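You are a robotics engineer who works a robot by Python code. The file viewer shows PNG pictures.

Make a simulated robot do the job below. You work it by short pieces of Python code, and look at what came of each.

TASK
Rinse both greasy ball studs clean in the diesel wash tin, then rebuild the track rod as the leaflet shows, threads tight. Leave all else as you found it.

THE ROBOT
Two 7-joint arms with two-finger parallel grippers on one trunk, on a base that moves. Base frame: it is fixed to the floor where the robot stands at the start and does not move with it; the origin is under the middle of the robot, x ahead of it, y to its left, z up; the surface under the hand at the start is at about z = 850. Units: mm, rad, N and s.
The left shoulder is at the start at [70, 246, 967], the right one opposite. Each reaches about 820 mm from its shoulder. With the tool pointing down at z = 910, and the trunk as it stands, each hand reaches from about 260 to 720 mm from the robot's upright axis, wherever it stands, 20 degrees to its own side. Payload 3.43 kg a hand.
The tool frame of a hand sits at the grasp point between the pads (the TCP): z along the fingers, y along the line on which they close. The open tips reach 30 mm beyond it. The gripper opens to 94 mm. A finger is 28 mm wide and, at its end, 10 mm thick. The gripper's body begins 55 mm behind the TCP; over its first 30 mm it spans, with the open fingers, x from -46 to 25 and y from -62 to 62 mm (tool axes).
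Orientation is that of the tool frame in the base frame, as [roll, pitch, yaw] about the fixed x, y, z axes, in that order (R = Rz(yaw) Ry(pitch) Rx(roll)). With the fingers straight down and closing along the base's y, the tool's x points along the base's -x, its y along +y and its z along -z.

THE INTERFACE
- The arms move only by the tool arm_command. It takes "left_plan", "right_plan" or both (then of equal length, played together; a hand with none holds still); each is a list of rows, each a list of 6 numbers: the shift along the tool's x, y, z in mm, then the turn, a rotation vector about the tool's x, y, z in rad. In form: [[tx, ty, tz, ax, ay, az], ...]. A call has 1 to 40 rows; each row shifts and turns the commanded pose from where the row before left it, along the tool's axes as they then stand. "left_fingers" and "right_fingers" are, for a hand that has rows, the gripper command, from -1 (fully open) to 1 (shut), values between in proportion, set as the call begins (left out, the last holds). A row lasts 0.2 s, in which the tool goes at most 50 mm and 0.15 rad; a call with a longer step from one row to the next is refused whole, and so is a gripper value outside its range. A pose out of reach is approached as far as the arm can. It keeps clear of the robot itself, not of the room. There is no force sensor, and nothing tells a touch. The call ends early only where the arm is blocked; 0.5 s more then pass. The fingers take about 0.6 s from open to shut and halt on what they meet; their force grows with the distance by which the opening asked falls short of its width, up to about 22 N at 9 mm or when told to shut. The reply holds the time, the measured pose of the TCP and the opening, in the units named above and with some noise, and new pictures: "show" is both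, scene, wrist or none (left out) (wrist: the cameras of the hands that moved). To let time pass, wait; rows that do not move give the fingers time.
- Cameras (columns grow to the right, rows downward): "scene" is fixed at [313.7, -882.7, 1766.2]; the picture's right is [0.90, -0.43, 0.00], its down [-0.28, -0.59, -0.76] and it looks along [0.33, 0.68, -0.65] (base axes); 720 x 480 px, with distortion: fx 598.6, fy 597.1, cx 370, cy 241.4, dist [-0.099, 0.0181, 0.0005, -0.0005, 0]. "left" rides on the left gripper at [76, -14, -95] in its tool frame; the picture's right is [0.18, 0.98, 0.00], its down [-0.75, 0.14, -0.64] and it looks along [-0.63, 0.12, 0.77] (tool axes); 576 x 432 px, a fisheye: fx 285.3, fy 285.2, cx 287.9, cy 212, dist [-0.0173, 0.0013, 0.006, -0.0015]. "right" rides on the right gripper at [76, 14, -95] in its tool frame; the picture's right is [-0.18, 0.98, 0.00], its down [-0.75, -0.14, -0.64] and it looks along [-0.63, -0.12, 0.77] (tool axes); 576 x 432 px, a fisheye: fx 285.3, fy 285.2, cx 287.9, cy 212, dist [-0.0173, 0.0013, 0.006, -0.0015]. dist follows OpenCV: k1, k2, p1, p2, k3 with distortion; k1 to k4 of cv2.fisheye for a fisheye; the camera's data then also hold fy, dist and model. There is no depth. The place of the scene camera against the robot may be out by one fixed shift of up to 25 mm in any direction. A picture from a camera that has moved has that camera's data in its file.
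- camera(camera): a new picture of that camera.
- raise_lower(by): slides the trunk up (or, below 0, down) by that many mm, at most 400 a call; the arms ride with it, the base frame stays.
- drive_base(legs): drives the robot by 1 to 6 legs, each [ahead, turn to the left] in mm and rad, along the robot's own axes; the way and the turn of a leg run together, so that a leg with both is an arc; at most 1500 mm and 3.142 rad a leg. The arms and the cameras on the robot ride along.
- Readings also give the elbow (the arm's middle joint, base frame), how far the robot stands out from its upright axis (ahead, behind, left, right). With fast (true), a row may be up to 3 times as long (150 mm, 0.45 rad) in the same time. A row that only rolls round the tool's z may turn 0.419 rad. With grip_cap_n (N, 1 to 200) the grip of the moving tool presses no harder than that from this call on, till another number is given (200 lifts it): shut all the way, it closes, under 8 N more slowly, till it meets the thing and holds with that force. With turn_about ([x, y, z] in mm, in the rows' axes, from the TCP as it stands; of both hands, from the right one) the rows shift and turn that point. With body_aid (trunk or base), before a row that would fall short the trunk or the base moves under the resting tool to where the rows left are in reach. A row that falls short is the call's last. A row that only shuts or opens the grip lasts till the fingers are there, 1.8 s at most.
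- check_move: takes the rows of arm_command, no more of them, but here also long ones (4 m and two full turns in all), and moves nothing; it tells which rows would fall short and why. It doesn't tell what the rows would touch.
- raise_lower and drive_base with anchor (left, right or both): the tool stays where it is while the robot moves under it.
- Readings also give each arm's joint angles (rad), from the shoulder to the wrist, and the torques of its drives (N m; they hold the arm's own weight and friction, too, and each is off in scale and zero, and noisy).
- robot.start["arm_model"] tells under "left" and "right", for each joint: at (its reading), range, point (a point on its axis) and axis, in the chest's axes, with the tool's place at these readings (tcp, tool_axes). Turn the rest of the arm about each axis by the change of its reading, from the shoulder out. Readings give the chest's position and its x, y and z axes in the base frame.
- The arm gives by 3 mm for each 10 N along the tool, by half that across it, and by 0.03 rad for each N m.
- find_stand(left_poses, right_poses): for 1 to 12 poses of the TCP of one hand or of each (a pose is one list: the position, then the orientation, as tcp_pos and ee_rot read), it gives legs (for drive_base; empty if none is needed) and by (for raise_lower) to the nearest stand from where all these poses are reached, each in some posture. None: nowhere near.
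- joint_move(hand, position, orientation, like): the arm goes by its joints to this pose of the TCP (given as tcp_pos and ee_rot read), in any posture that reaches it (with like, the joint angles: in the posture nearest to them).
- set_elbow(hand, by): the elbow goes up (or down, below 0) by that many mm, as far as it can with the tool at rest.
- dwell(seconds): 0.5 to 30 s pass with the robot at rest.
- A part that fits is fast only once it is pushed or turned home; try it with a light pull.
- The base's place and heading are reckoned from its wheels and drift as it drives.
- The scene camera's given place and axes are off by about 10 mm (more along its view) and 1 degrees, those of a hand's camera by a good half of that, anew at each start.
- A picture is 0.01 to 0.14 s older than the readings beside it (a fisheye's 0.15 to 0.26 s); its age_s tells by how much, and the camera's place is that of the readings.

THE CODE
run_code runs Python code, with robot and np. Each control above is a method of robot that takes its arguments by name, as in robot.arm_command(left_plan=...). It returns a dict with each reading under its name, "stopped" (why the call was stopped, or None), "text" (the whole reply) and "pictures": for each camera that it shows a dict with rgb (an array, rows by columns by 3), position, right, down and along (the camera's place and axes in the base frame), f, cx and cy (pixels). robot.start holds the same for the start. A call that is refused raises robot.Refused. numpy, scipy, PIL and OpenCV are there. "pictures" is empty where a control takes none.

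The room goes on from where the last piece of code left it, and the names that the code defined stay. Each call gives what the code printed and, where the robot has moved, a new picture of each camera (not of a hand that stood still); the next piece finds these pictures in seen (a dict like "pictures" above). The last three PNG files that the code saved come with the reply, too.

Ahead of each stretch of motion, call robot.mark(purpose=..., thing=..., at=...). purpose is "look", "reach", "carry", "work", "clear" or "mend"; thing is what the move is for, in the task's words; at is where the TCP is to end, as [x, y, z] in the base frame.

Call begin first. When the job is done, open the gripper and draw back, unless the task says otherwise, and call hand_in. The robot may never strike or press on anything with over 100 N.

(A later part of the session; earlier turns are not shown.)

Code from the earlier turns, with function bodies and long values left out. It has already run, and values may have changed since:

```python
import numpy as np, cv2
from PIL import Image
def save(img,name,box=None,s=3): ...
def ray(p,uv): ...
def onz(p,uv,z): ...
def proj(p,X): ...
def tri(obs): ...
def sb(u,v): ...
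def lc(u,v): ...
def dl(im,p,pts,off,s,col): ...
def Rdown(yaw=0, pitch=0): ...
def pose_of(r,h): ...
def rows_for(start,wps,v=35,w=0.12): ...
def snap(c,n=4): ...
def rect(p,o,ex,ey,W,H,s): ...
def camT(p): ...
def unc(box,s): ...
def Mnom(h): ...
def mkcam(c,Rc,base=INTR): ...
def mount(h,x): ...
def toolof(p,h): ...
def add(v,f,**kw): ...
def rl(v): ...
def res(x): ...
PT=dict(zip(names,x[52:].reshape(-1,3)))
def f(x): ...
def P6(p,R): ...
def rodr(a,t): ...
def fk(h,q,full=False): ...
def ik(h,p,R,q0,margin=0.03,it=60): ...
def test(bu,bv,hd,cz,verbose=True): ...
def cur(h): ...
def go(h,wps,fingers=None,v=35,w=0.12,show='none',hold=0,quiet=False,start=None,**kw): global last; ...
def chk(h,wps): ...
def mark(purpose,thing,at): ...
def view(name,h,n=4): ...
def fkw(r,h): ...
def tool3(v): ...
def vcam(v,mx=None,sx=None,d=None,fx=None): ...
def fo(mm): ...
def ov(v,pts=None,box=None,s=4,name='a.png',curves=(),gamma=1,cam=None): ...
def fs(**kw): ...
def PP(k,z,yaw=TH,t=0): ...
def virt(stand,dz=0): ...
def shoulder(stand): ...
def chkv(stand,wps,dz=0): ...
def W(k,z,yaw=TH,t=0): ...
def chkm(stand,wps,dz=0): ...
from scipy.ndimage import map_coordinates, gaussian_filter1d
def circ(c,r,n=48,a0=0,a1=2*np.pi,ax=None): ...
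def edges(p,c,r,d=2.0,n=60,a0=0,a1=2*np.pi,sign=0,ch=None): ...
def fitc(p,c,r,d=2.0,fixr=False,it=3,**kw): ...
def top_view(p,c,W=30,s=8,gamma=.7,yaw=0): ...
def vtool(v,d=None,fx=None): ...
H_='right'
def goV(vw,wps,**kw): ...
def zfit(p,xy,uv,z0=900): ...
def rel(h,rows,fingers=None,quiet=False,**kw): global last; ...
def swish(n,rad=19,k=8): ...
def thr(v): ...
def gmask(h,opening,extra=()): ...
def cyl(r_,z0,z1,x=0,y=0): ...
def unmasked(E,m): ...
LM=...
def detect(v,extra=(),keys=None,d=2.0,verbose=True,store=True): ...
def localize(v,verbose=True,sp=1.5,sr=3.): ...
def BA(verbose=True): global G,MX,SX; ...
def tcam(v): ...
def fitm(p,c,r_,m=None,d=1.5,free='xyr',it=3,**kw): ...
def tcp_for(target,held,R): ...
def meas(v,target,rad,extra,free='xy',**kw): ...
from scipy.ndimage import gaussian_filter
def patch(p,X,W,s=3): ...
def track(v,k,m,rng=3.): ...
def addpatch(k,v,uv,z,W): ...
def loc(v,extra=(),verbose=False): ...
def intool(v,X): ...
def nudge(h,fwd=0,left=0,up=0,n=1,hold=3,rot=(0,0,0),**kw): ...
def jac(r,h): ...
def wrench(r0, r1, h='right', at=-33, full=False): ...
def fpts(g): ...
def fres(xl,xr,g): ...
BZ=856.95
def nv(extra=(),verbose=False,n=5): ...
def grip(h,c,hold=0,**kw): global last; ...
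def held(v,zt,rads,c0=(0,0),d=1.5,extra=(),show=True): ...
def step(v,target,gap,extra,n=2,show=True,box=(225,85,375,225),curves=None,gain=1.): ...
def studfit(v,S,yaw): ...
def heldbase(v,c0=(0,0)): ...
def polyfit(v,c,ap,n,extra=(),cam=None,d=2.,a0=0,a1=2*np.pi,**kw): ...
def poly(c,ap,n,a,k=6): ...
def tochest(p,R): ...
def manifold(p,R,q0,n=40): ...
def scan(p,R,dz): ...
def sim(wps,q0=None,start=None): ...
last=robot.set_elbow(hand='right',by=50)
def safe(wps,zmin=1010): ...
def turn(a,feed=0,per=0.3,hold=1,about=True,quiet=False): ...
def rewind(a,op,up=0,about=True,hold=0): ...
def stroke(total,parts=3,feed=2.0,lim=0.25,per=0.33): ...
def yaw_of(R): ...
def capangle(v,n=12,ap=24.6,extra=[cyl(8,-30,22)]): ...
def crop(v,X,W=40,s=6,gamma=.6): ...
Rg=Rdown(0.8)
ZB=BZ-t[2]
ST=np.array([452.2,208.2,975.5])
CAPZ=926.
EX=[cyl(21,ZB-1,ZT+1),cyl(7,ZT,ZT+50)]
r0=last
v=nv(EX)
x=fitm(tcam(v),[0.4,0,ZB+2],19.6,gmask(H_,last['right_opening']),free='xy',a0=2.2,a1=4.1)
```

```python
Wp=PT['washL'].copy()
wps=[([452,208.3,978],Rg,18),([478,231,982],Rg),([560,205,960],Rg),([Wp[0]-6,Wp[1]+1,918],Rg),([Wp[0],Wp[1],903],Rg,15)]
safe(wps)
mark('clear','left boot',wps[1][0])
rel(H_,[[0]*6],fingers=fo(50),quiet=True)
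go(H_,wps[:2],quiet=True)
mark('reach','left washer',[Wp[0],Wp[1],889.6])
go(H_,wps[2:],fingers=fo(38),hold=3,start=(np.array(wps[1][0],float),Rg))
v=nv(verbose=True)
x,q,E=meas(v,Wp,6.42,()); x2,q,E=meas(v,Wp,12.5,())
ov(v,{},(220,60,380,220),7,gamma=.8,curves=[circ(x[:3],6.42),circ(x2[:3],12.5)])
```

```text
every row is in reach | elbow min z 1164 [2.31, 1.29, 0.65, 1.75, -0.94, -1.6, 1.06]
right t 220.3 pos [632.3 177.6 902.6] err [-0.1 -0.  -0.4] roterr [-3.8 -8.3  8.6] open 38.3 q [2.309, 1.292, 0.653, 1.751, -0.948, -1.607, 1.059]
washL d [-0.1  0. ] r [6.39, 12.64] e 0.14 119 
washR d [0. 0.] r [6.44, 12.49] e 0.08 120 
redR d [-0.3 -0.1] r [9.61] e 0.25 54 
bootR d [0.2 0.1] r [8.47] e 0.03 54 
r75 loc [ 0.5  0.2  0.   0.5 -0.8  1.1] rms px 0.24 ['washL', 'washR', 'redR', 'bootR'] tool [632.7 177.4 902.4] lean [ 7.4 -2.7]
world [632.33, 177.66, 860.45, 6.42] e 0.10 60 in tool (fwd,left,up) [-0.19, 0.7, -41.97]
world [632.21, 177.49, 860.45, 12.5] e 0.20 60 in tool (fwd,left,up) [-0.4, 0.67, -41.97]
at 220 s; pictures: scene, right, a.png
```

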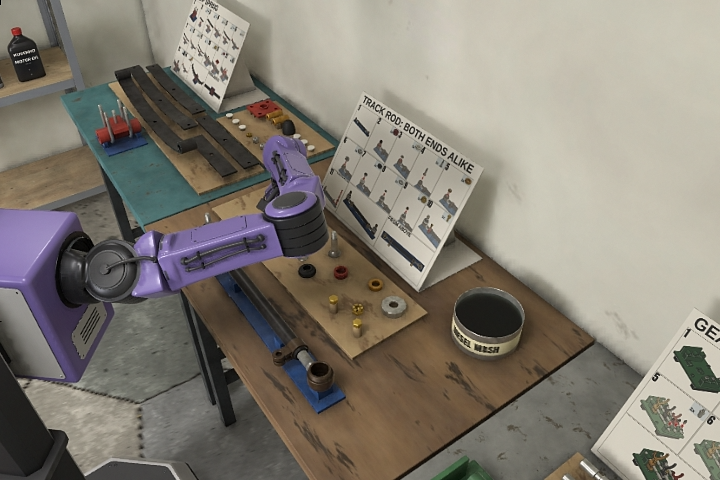

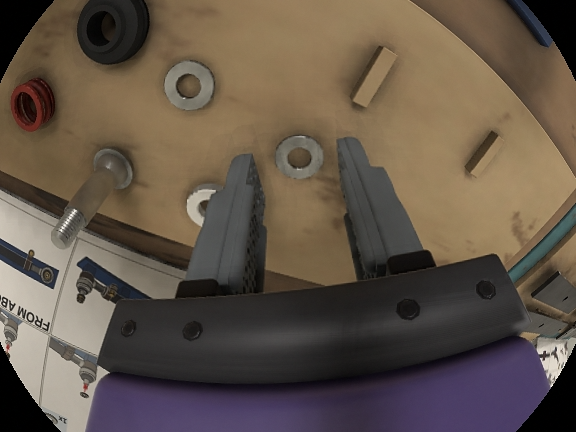

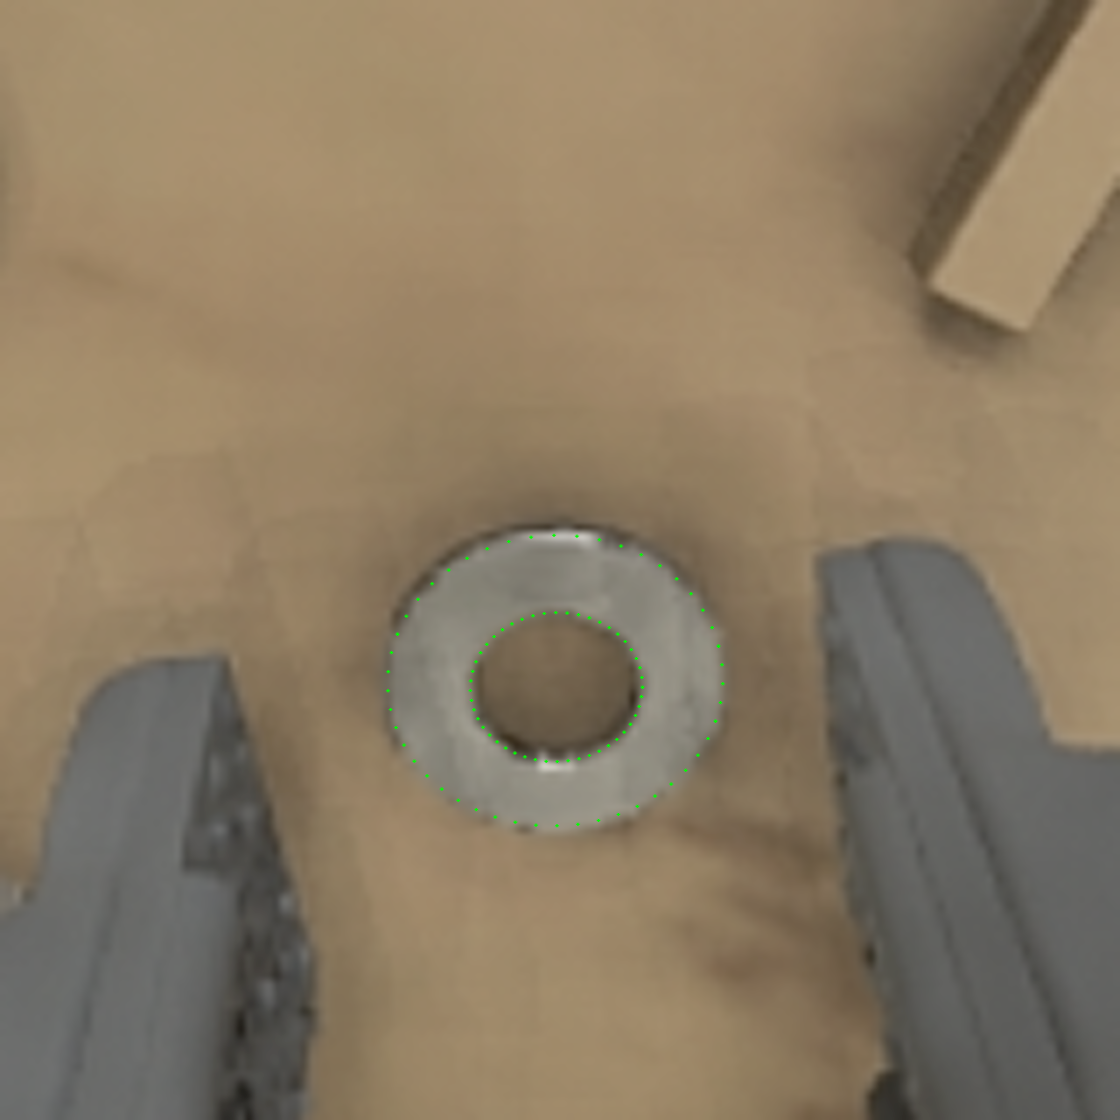

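```python
r0=last
goV(v,[([632.3,177.55,888.9],Rg,7)],fingers=fo(33),hold=3); wrench(r0,last)
v=nv(); print(intool(v,Wp))
ov(v,{},(230,90,370,220),7,gamma=.8,curves=[circ(Wp,6.42),circ(Wp,12.5)])
```

```text
right t 221.4 pos [631.5 178.  890.6] err [-0.8  0.4  1.7] roterr [ 1.1  1.1 -0.4] open 33.2 q [2.285, 1.29, 0.644, 1.749, -0.965, -1.562, 1.047]
F [-4.9, -0.2, 2.4] M [-0.03, -0.94, -0.07] res [0.59, 0.03, -0.28, 0.1, -0.02, 0.03, -0.0]
r76 loc [ 0.3 -0.4 -0.5 -0.1 -0.3 -0.5] rms px 0.07 ['washL', 'washR', 'bootR'] tool [631.3 177.2 890.3] lean [-1.4  1.6]
[  1.1  -0.5 -29.8]
at 221 s; pictures: scene, right, a.png
```

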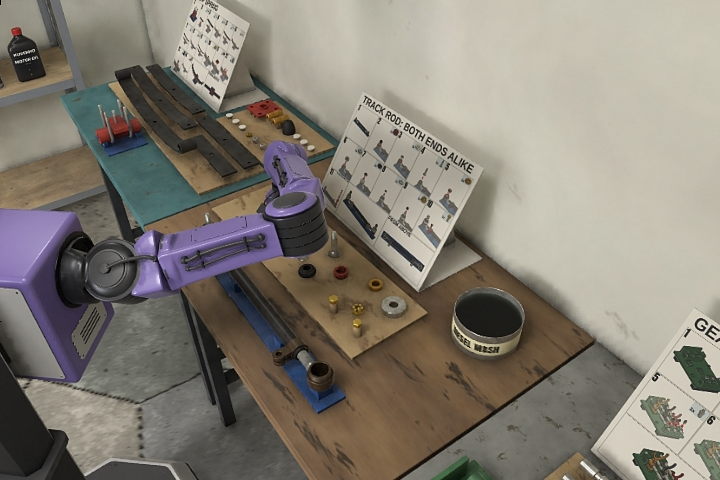

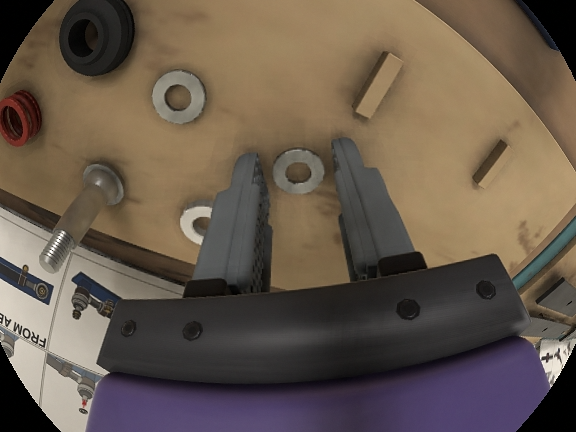

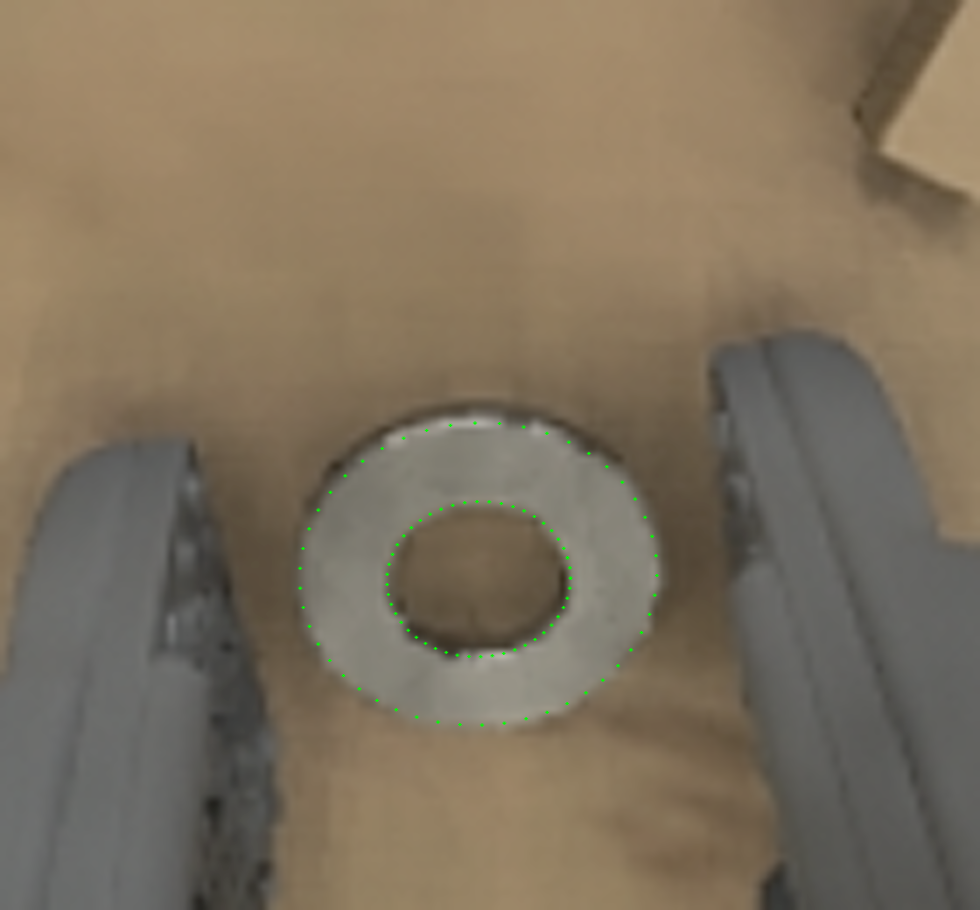

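```python
r0=last
nudge(H_,0.5,0,-1.3,hold=1,quiet=True); wrench(r0,last)
grip(H_,1,hold=2); wrench(r0,last)
del LM['washL']
v=nv([cyl(14,-36,-27)]); t,R=vtool(v); print(t)
ZT=860.45-t[2]; ZB=BZ-t[2]
HELD=held(v,ZT,[6.42,12.5],c0=(.8,0)); print(HELD,ZT,ZB)
ov(v,{},(230,90,370,220),7,gamma=.8,curves=[circ(np.r_[HELD,ZT],6.42),circ(np.r_[HELD,ZT],12.5)],cam=tcam(v))
```

```text
F [-0.6, -0.7, -0.3] M [0.07, -0.27, 0.01] res [-0.05, 0.1, 0.04, 0.03, -0.01, -0.0, 0.0]
open 24.3 [633.4, 177.4, 889.3] None
F [2.5, 0.0, -1.5] M [0.04, 0.31, 0.04] res [-0.28, 0.03, 0.14, -0.04, 0.0, -0.01, 0.0]
r77 loc [-0.1  0.5 -0.1  0.4 -0.2 -0.8] rms px 0.04 ['washR', 'bootR'] tool [632.2 178.3 889.1] lean [-1.1  1.8]
[632.2 178.3 889.1]
 held [-0.1, -0.2, -28.64, 6.46] e 0.11 60
 held [-0.21, -0.03, -28.64, 12.86] e 0.12 35
[-0.2 -0.1] -28.63912216886615 -32.13912216886615
at 223 s; pictures: scene, right, a.png
```

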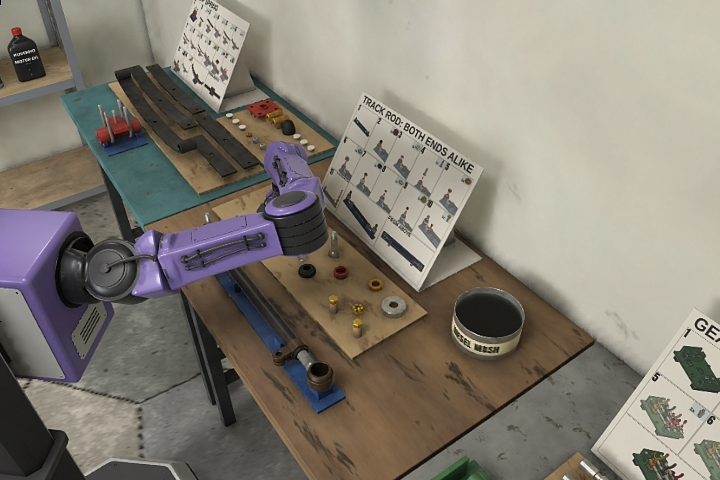

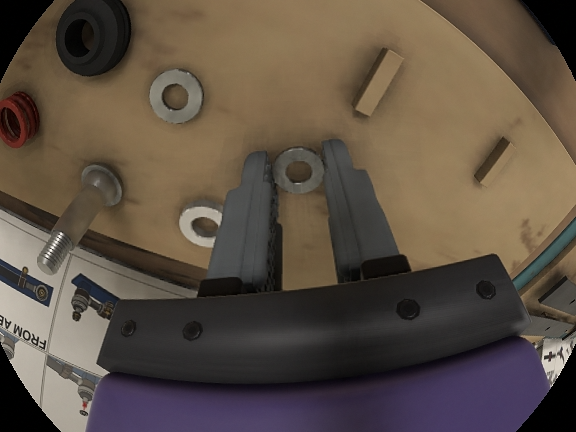

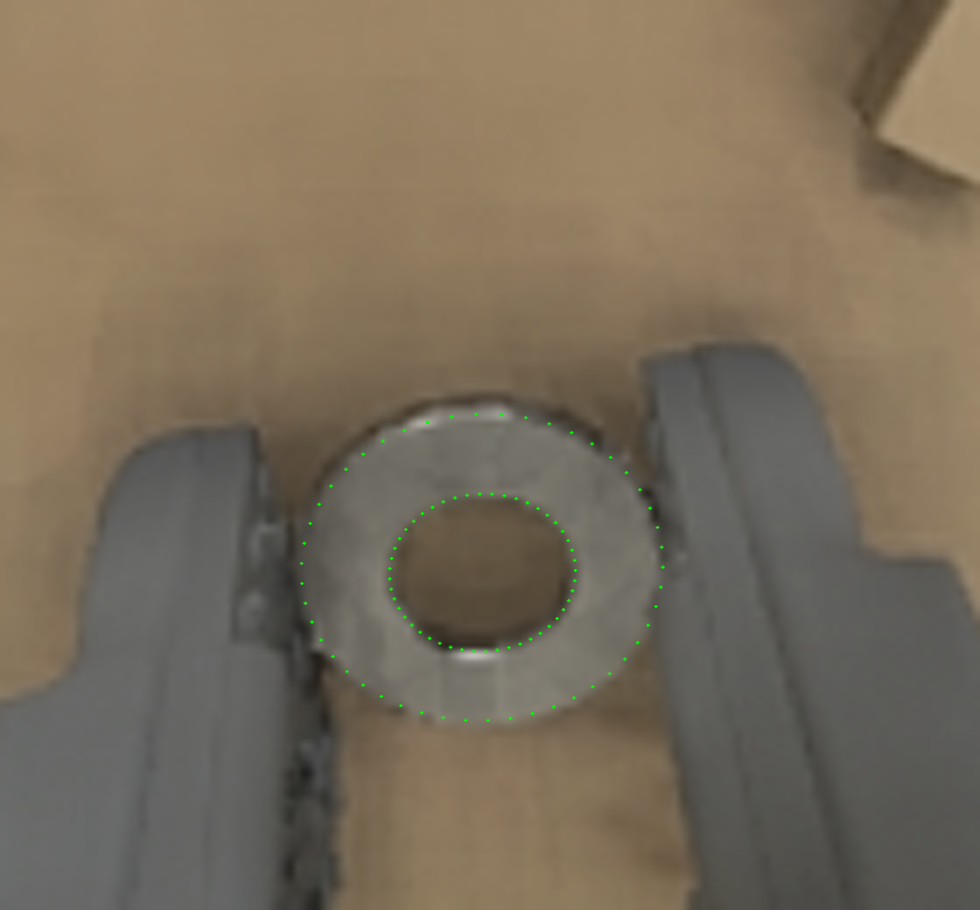

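```python
for vv in ['r70','r71','r72','r73','r74']:
    x,e,E=fitm(vcam(vv),ST,4.55,None,d=.8,free='xyr'); print(vv,np.round(x,2),round(e,2),len(E))
p1=tcp_for(ST+[0,0,7],[HELD[0],HELD[1],ZB],Rg)
wps=[([630,178,915],Rg,16),([560,190,1000],Rg),(p1+[30,-4,8],Rg),(p1,Rg,12)]
safe(wps)
mark('carry','left washer',tcp_for(np.r_[ST[:2],959],[HELD[0],HELD[1],ZB],Rg))
goV(v,wps,hold=3)
EX=[cyl(14,ZB-1,ZT+1)]
v=nv(EX); HELD2=held(v,ZT,[6.42,12.8],c0=HELD); print(intool(v,ST))
ov(v,{},(240,100,360,210),9,gamma=.8,curves=[circ(ST,4.6)])
```

```text
r70 [452.7 208.3 975.5   4.6] 0.08 51
r71 [452.7 208.4 975.5   4.5] 0.09 58
r72 [452.7 208.4 975.5   4.5] 0.09 59
r73 [452.9 208.6 975.5   4.5] 0.08 59
r74 [452.5 208.3 975.5   4.5] 0.1 59
every row is in reach | elbow min z 1164 [2.58, 1.11, 0.74, 2.15, -0.63, -1.76, 1.62]
right t 226.0 pos [ 453.1  206.5 1014.4] err [ 0.9 -1.9 -0.2] roterr [1.8 0.5 5.6] open 24.3 q [2.597, 1.11, 0.723, 2.159, -0.635, -1.752, 1.611]
r78 loc [-0.8  0.1 -0.  -1.4  0.4  0.5] rms px 0.09 ['whiteR', 'orR', 'bootR', 'clampL', 'kPFL', 'k2', 'k3', 'k4'] tool [ 452.1  207.  1014.2] lean [-2.  -0.3]
 held [-0.01, -0.06, -28.64, 6.39] e 0.12 58
 held [-0.26, -0.45, -28.64, 12.93] e 0.21 32
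[  1.    0.7 -38.7]
at 226 s; pictures: scene, right, a.png
```

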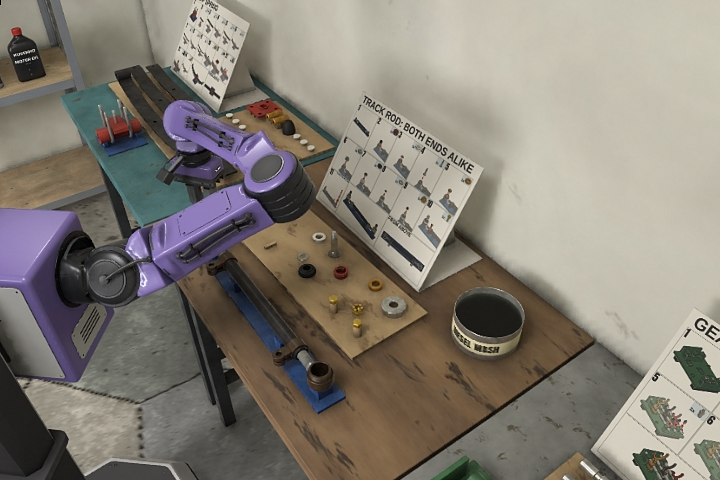

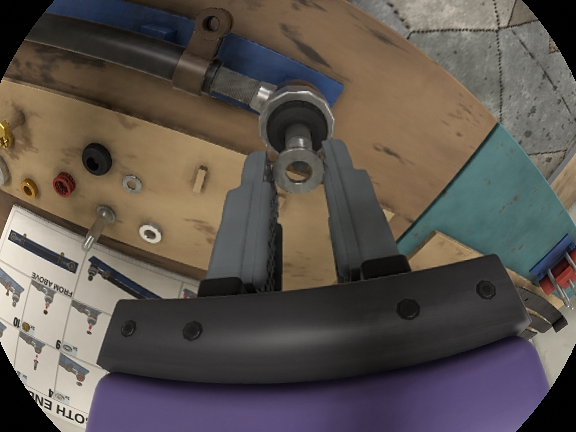

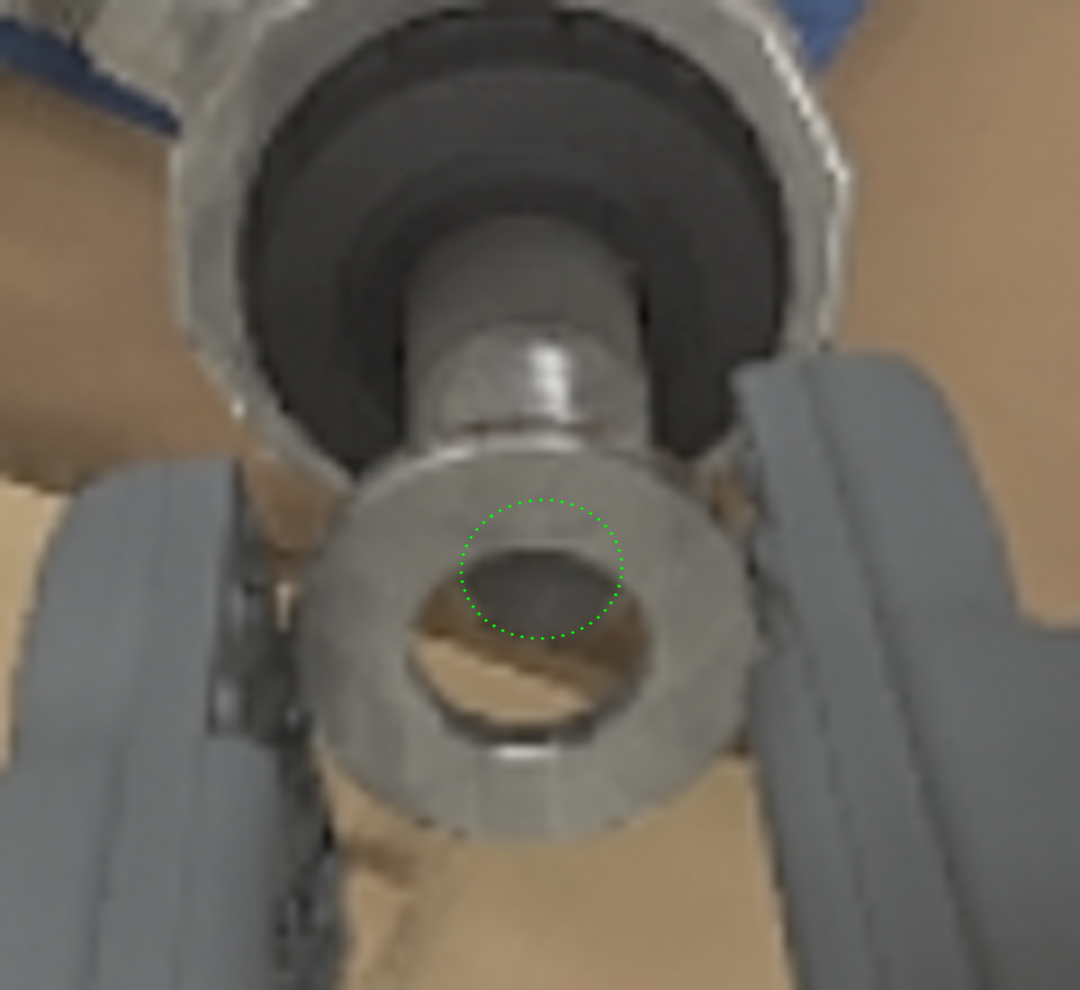

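```python
ST=np.array([452.4,208.15,976.]); HELD=np.array([-0.05,-0.1])
v,off,gap,w=step(v,ST,-1.0,EX,n=2,gain=.75,box=(240,100,360,210),curves=[circ(ST,4.55)])
held(v,ZT,[6.42,12.8],c0=HELD)
```

```text
F [-1.5, -3.0, 1.6] M [0.45, -0.09, -0.0] res [0.16, 0.06, -0.07, 0.02, -0.0, 0.01, -0.0]
r79 loc [ 0.8  0.1  0.2 -0.3  2.6 -0.1] rms px 0.13 ['washR', 'whiteR', 'orR', 'bootR', 'clampL', 'kPFL', 'k2', 'k3', 'k4'] tool [ 453.1  207.8 1008.5] lean [-3.8  0.7]
  offset fwd,left [-0.09, 0.77] gap 0.4
 held [0.01, -0.21, -28.64, 6.49] e 0.10 58
 held [-0.3, -1.01, -28.64, 12.85] e 0.16 32
at 227 s; pictures: scene, right, a.png
```

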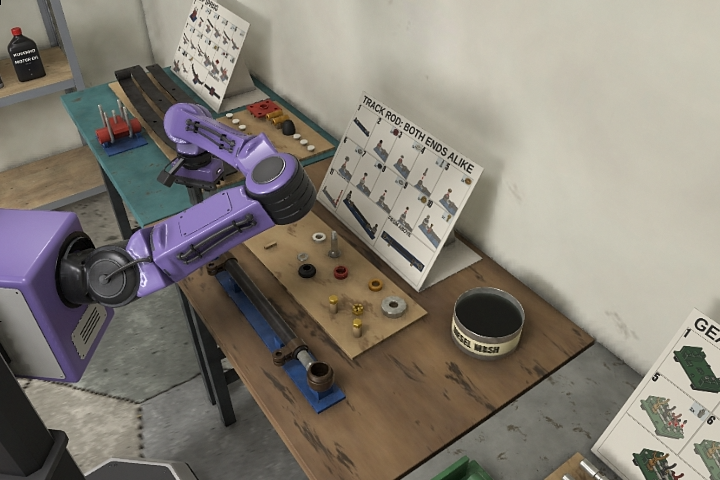

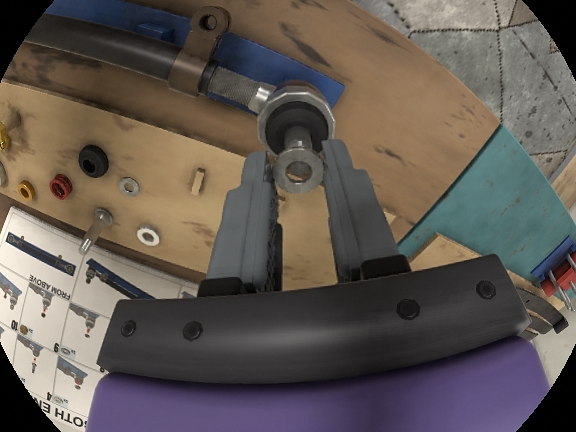

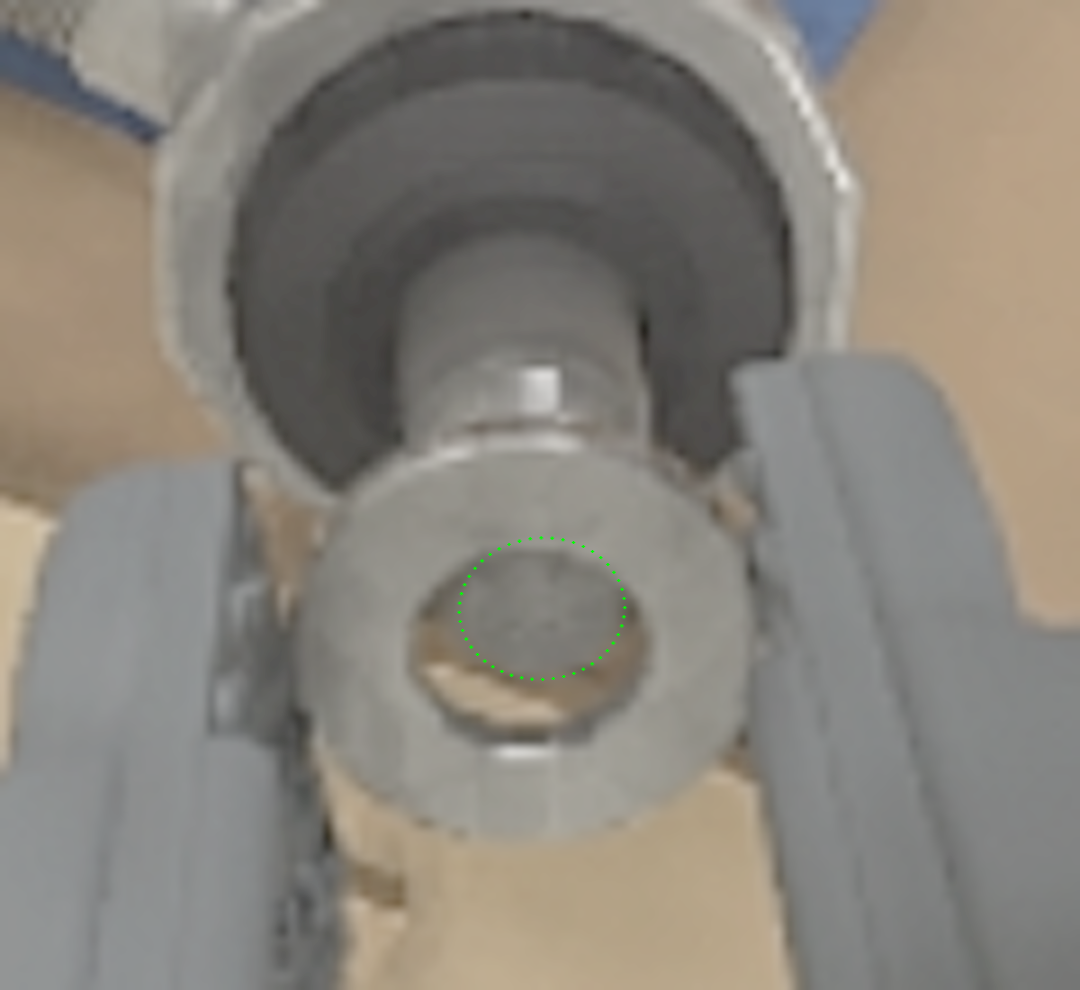

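```python
EX=[cyl(14,ZB-1,ZT+1),cyl(7,ZT,ZT+20)]
v,off,gap,w=step(v,ST,-6.0,EX,n=3,gain=.75,box=(240,100,360,210),curves=[circ(ST,4.55)])
held(v,ZT,[12.8],c0=HELD)
```

```text
F [-0.0, 0.4, -1.1] M [0.08, -0.25, 0.02] res [0.25, -0.06, -0.12, 0.02, -0.0, 0.01, -0.0]
r80 loc [0.8 0.5 0.3 0.8 1.6 0.3] rms px 0.15 ['washR', 'whiteR', 'orR', 'redR', 'bootR', 'clampL', 'kPFL', 'k2', 'k3', 'k4'] tool [ 452.6  207.9 1001.4] lean [-2.6  1.5]
  offset fwd,left [0.12, 0.36] gap -6.7
 held [-0.34, -0.86, -28.64, 12.95] e 0.14 32
at 229 s; pictures: scene, right, a.png
```

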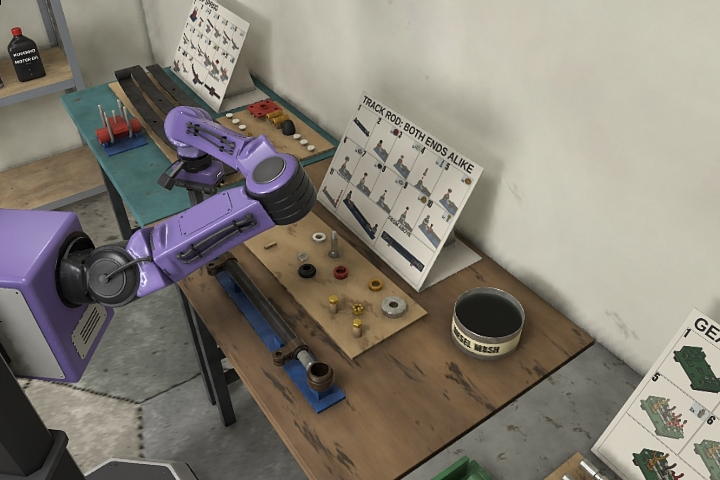

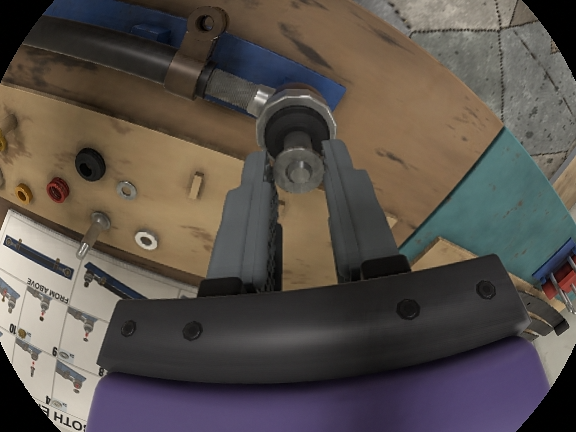

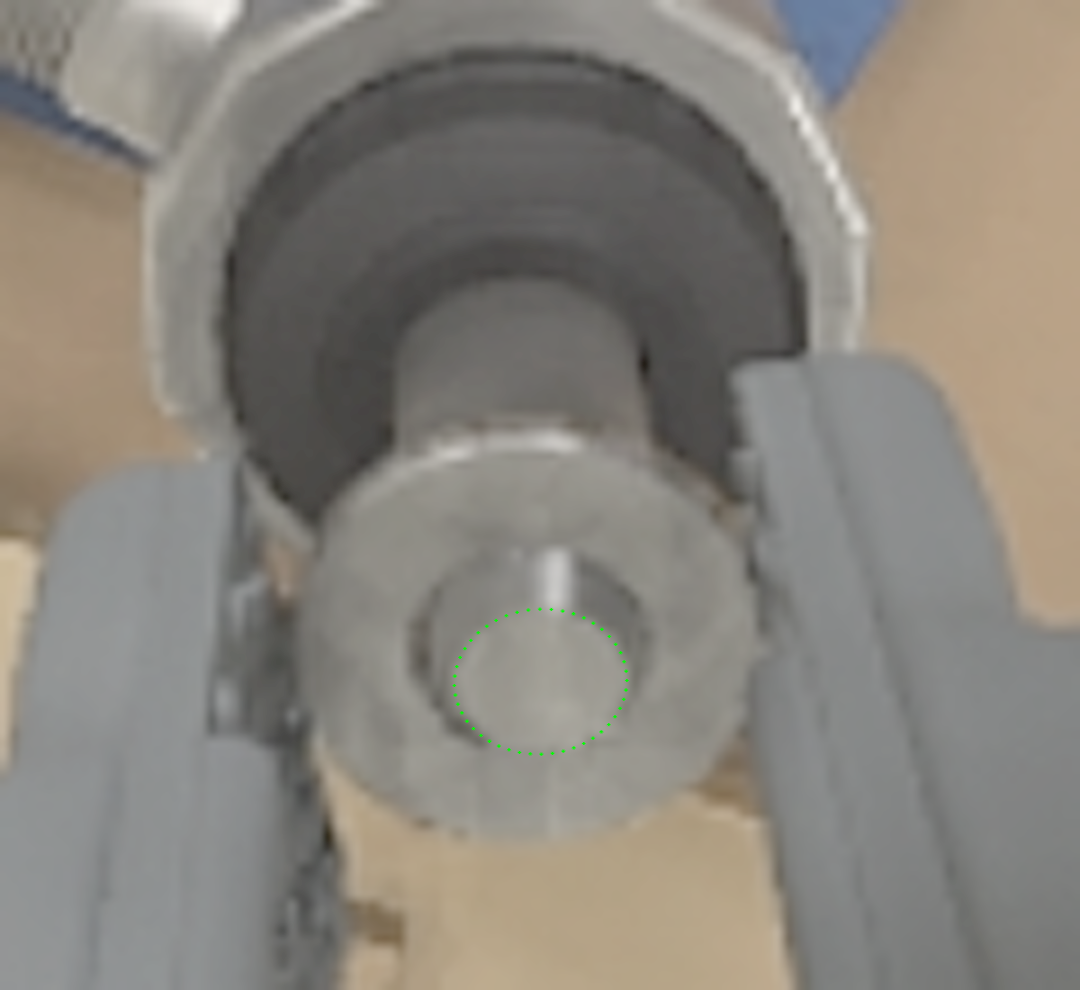

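```python
r0=last
v,off,gap,w=step(v,ST,-18.0,EX,n=3,gain=.5,box=(240,100,360,220),curves=[circ(ST,4.55)])
held(v,ZT,[12.8],c0=HELD); print(last['right_opening'])
```

```text
F [3.6, 3.2, -0.4] M [-0.69, 0.83, 0.01] res [-0.46, -0.1, 0.19, -0.09, 0.02, -0.03, 0.0]
r81 loc [ 1.   0.5  0.3 -0.5  1.9  0.5] rms px 0.15 ['washR', 'whiteR', 'orR', 'bootR', 'clampL', 'kPFL', 'k2', 'k3', 'k4'] tool [453.  208.4 990.1] lean [-3.1  1. ]
  offset fwd,left [-0.52, 0.32] gap -18.0
 held [-0.19, -0.17, -28.64, 13.21] e 0.22 24
24.3
at 230 s; pictures: scene, right, a.png
```

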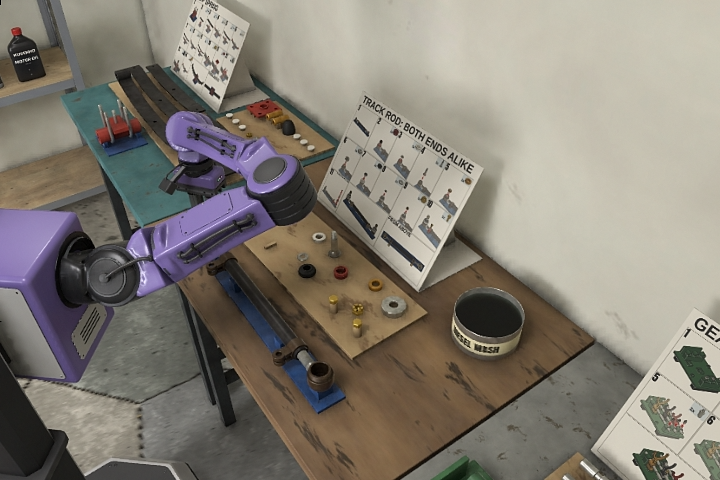

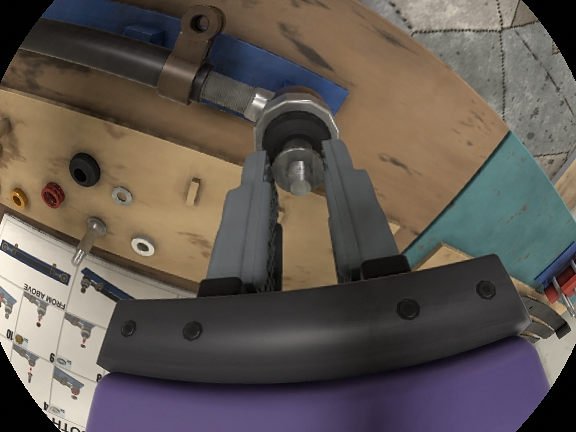

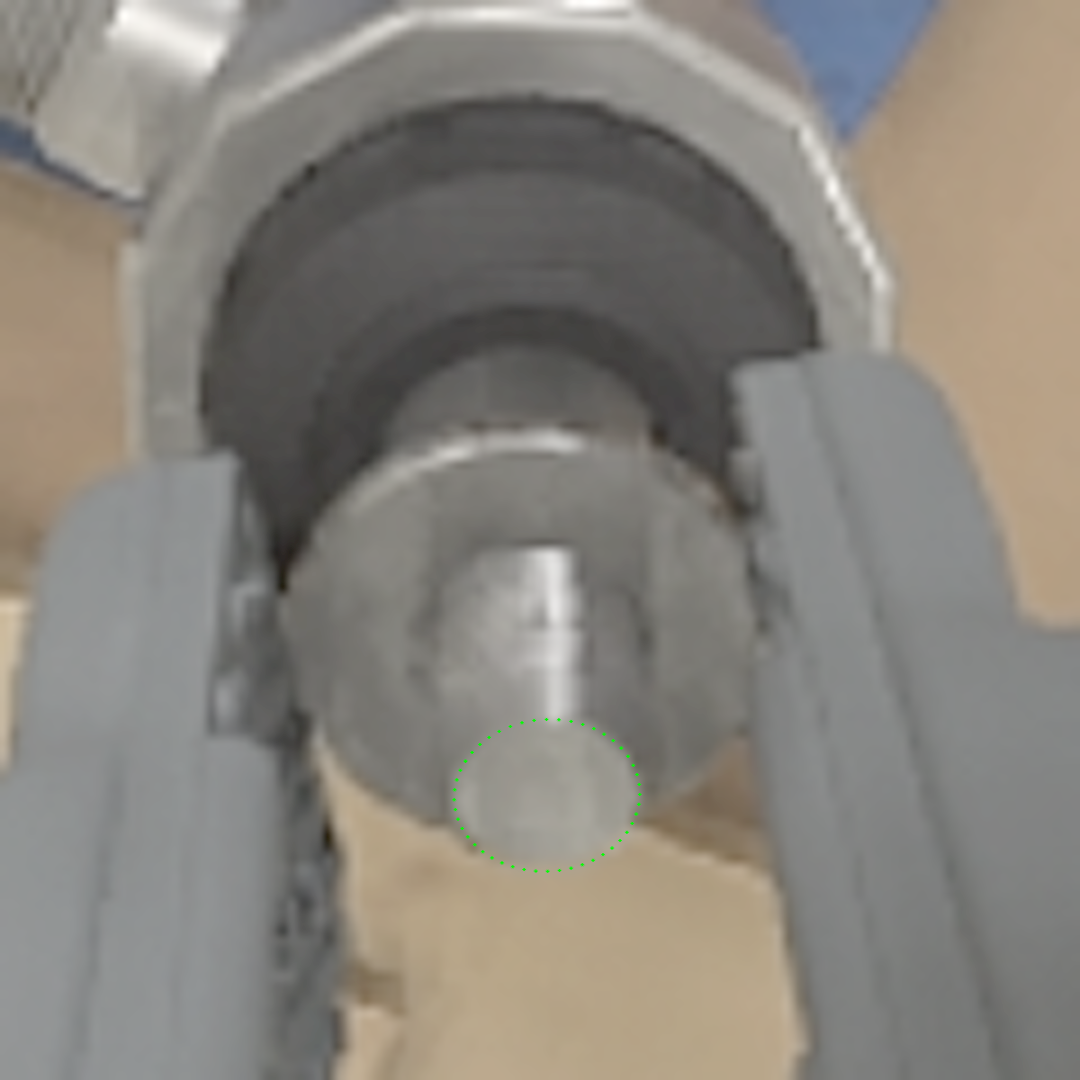

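```python
mark('work','left washer',[452.5,208.2,989.5])
v,off,gap,w=step(v,ST,-21.5,EX,n=1,gain=.5,box=(240,100,360,220),curves=[circ(ST,4.55)])
held(v,ZT,[12.8],c0=HELD); print(last['right_opening'])
```

```text
F [-0.7, -2.9, 6.8] M [0.38, -0.01, -0.0] res [0.35, -0.07, -0.17, 0.01, 0.0, 0.02, -0.0]
r82 loc [ 0.6 -0.   0.3  0.7  0.8  0.7] rms px 0.18 ['whiteR', 'orR', 'redR', 'bootR', 'clampL', 'kPFL', 'k2', 'k3', 'k4'] tool [452.6 208.3 989. ] lean [-0.3  3.8]
  offset fwd,left [-0.27, 0.12] gap -19.1
 held [-0.31, -0.49, -28.64, 13.06] e 0.12 22
24.3
at 231 s; pictures: scene, a.png
```

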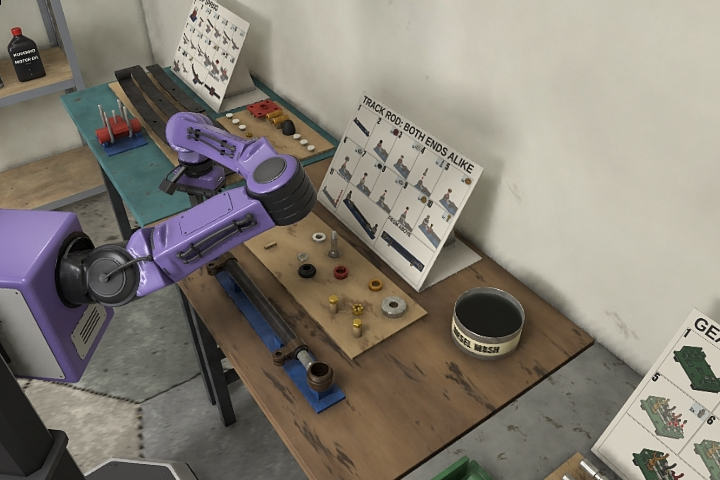

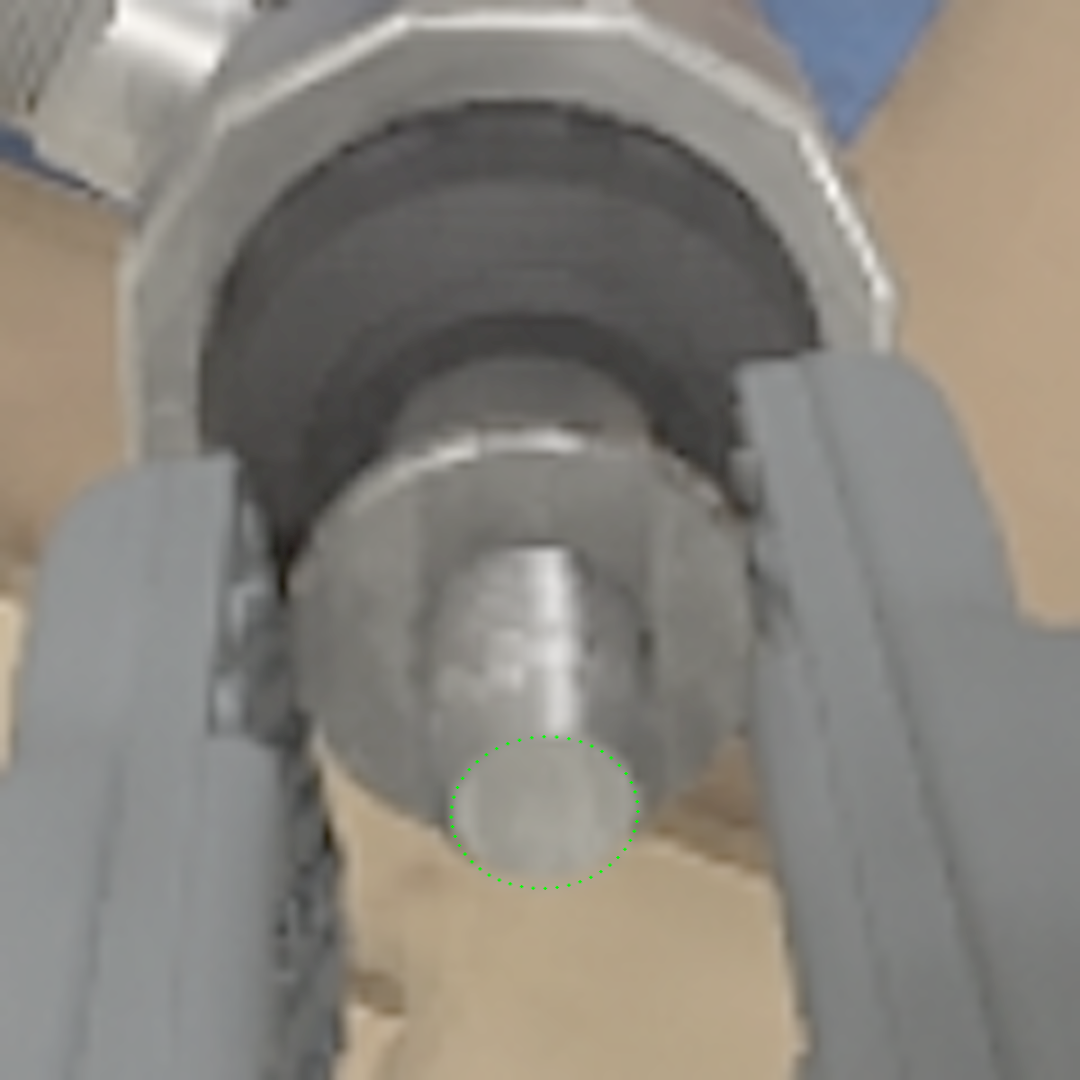

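```python
def topv(v,c,W=18,s=14,gamma=.8,cam=None):
    p=cam or vcam(v); im=rect(p,np.array(c,float)+[W,W,0],np.array([0,-1.,0]),np.array([-1.,0,0]),2*W,2*W,s)
    return (255*(im/255.)**gamma).astype(np.uint8)
def teeth(v,c,cam=None,r0=5.6,r1=8.8,extra=()):
    # six bright teeth on the nut's top: centre and phase by template correlation
    p=cam or vcam(v); g=gaussian_filter(p['rgb'].astype(float)[...,:2].sum(-1),.5)
    rr,aa=np.meshgrid(np.linspace(r0-1.5,r1+1.5,16),np.linspace(0,2*np.pi,144,endpoint=False))
    def sc(x):
        X=np.c_[x[0]+(rr*np.cos(aa+x[2])).ravel(),x[1]+(rr*np.sin(aa+x[2])).ravel(),np.full(rr.size,c[2])]
        uv=proj(p,X); I=map_coordinates(g,[uv[:,1],uv[:,0]],order=1)
        a=(aa+np.pi/6)%(np.pi/3)-np.pi/6; slot=(np.pi/6-np.abs(a))*rr
        T=((rr>r0)&(rr<r1)&(slot>1.3)).ravel().astype(float)
        return -np.corrcoef(I,T)[0,1]
    from scipy.optimize import minimize
    s=min([minimize(sc,[c[0],c[1],a],method='Nelder-Mead',options=dict(initial_simplex=np.array([c[0],c[1],a])+np.vstack([[0,0,0],np.diag([.6,.6,.12])]),xatol=.005)) for a in np.arange(4)*np.pi/12],key=lambda s:s.fun)
    s.x[2]%=np.pi/3; print(' teeth',np.round(s.x,3).tolist(),'ncc %.2f'%-s.fun); return s.x
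ims=[]
for vv in ['r18','r19','r67','r68']:
    x=teeth(vv,PT['nutL'])
    p=vcam(vv); u_,w_=proj(p,PT['nutL']-[0,0,5]).ravel().astype(int)
    ims.append(ov(vv,{},(u_-32,w_-32,u_+32,w_+32),8,None,curves=[poly([x[0],x[1],BZ+.5],9.5,6,x[2]),poly([x[0],x[1],BZ+7.5],9.5,6,x[2]),circ([x[0],x[1],869.7],8.8,24),circ([x[0],x[1],869.7],5.6,18)]))
Image.fromarray(np.vstack([np.hstack(ims[:2]),np.hstack(ims[2:])])).save('a.png')
```

```text
teeth [690.411, 295.864, 0.179] ncc 0.55
 teeth [690.791, 295.871, 0.177] ncc 0.50
 teeth [691.977, 295.456, 0.211] ncc 0.43
 teeth [692.947, 295.037, 0.206] ncc 0.42
at 231 s; pictures: a.png
```

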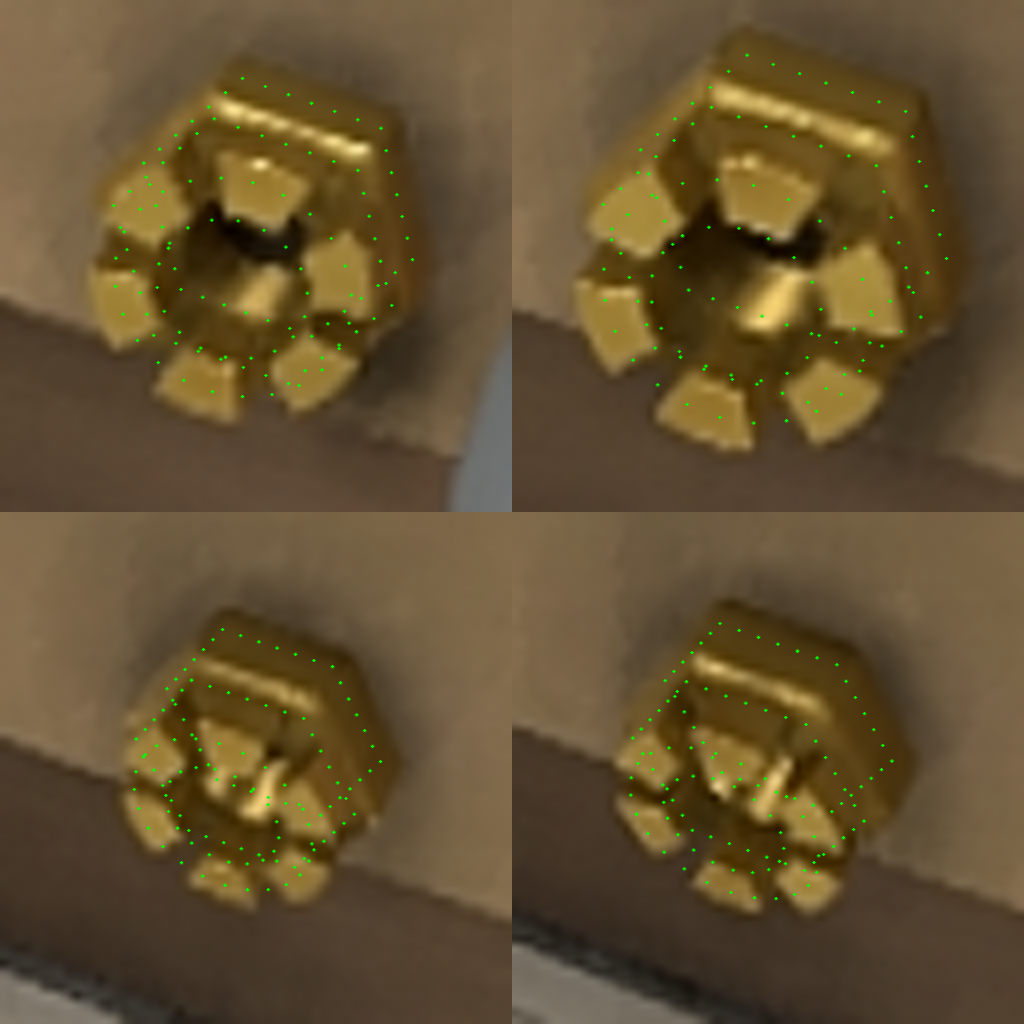

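```python
from scipy.optimize import minimize
def tscore(p,g,x,y,z,a0,r0,r1,sl):
    gx,gy=np.meshgrid(np.arange(-12.5,12.6,.35),np.arange(-12.5,12.6,.35)); rr=np.hypot(gx,gy); k=(rr<12.3)&(rr>3.5)
    gx,gy,rr=gx[k],gy[k],rr[k]; uv=proj(p,np.c_[x+gx,y+gy,np.full(len(gx),z)]); I=map_coordinates(g,[uv[:,1],uv[:,0]],order=1)
    a=(np.arctan2(gy,gx)-a0+np.pi/6)%(np.pi/3)-np.pi/6; slot=np.sin(np.pi/6-np.abs(a))*rr
    sg=lambda s:1/(1+np.exp(-s/.25))
    T=sg(rr-r0)*sg(r1-rr)*sg(slot-sl)
    return np.corrcoef(I,T)[0,1]
def gold(p): 
    im=p['rgb'].astype(float); return gaussian_filter(np.minimum(im[...,0]+im[...,1]-im[...,2],260),.3)
vs=['r18','r19','r67','r68','r12']; ps=[vcam(k) for k in vs]; gs=[gold(p) for p in ps]
x0=np.array([690,297,871.5,.18,6.2,10.2,1.5])
s=minimize(lambda x:-sum(tscore(p,g,*x) for p,g in zip(ps,gs)),x0,method='Nelder-Mead',options=dict(initial_simplex=x0+np.vstack([np.zeros(7),np.diag([.5,.5,1,.05,.4,.4,.3])]),maxiter=900)); print(np.round(s.x,2),s.fun/len(vs))
x=s.x; NUT=x.copy(); ims=[]
for vv in vs[:4]:
    p=vcam(vv); u_,w_=proj(p,PT['nutL']-[0,0,5]).ravel().astype(int)
    ims.append(ov(vv,{},(u_-32,w_-32,u_+32,w_+32),8,None,curves=[poly([x[0],x[1],BZ+.5],10.7,6,x[3]),poly([x[0],x[1],BZ+8],10.7,6,x[3]),circ(x[:3],x[5],24),circ(x[:3],x[4],18)]))
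Image.fromarray(np.vstack([np.hstack(ims[:2]),np.hstack(ims[2:])])).save('a.png')
```

```text
[688.9 295.9 872.    0.2   5.8  10.5   1.6] -0.8017888430383195
at 231 s; pictures: a.png
```

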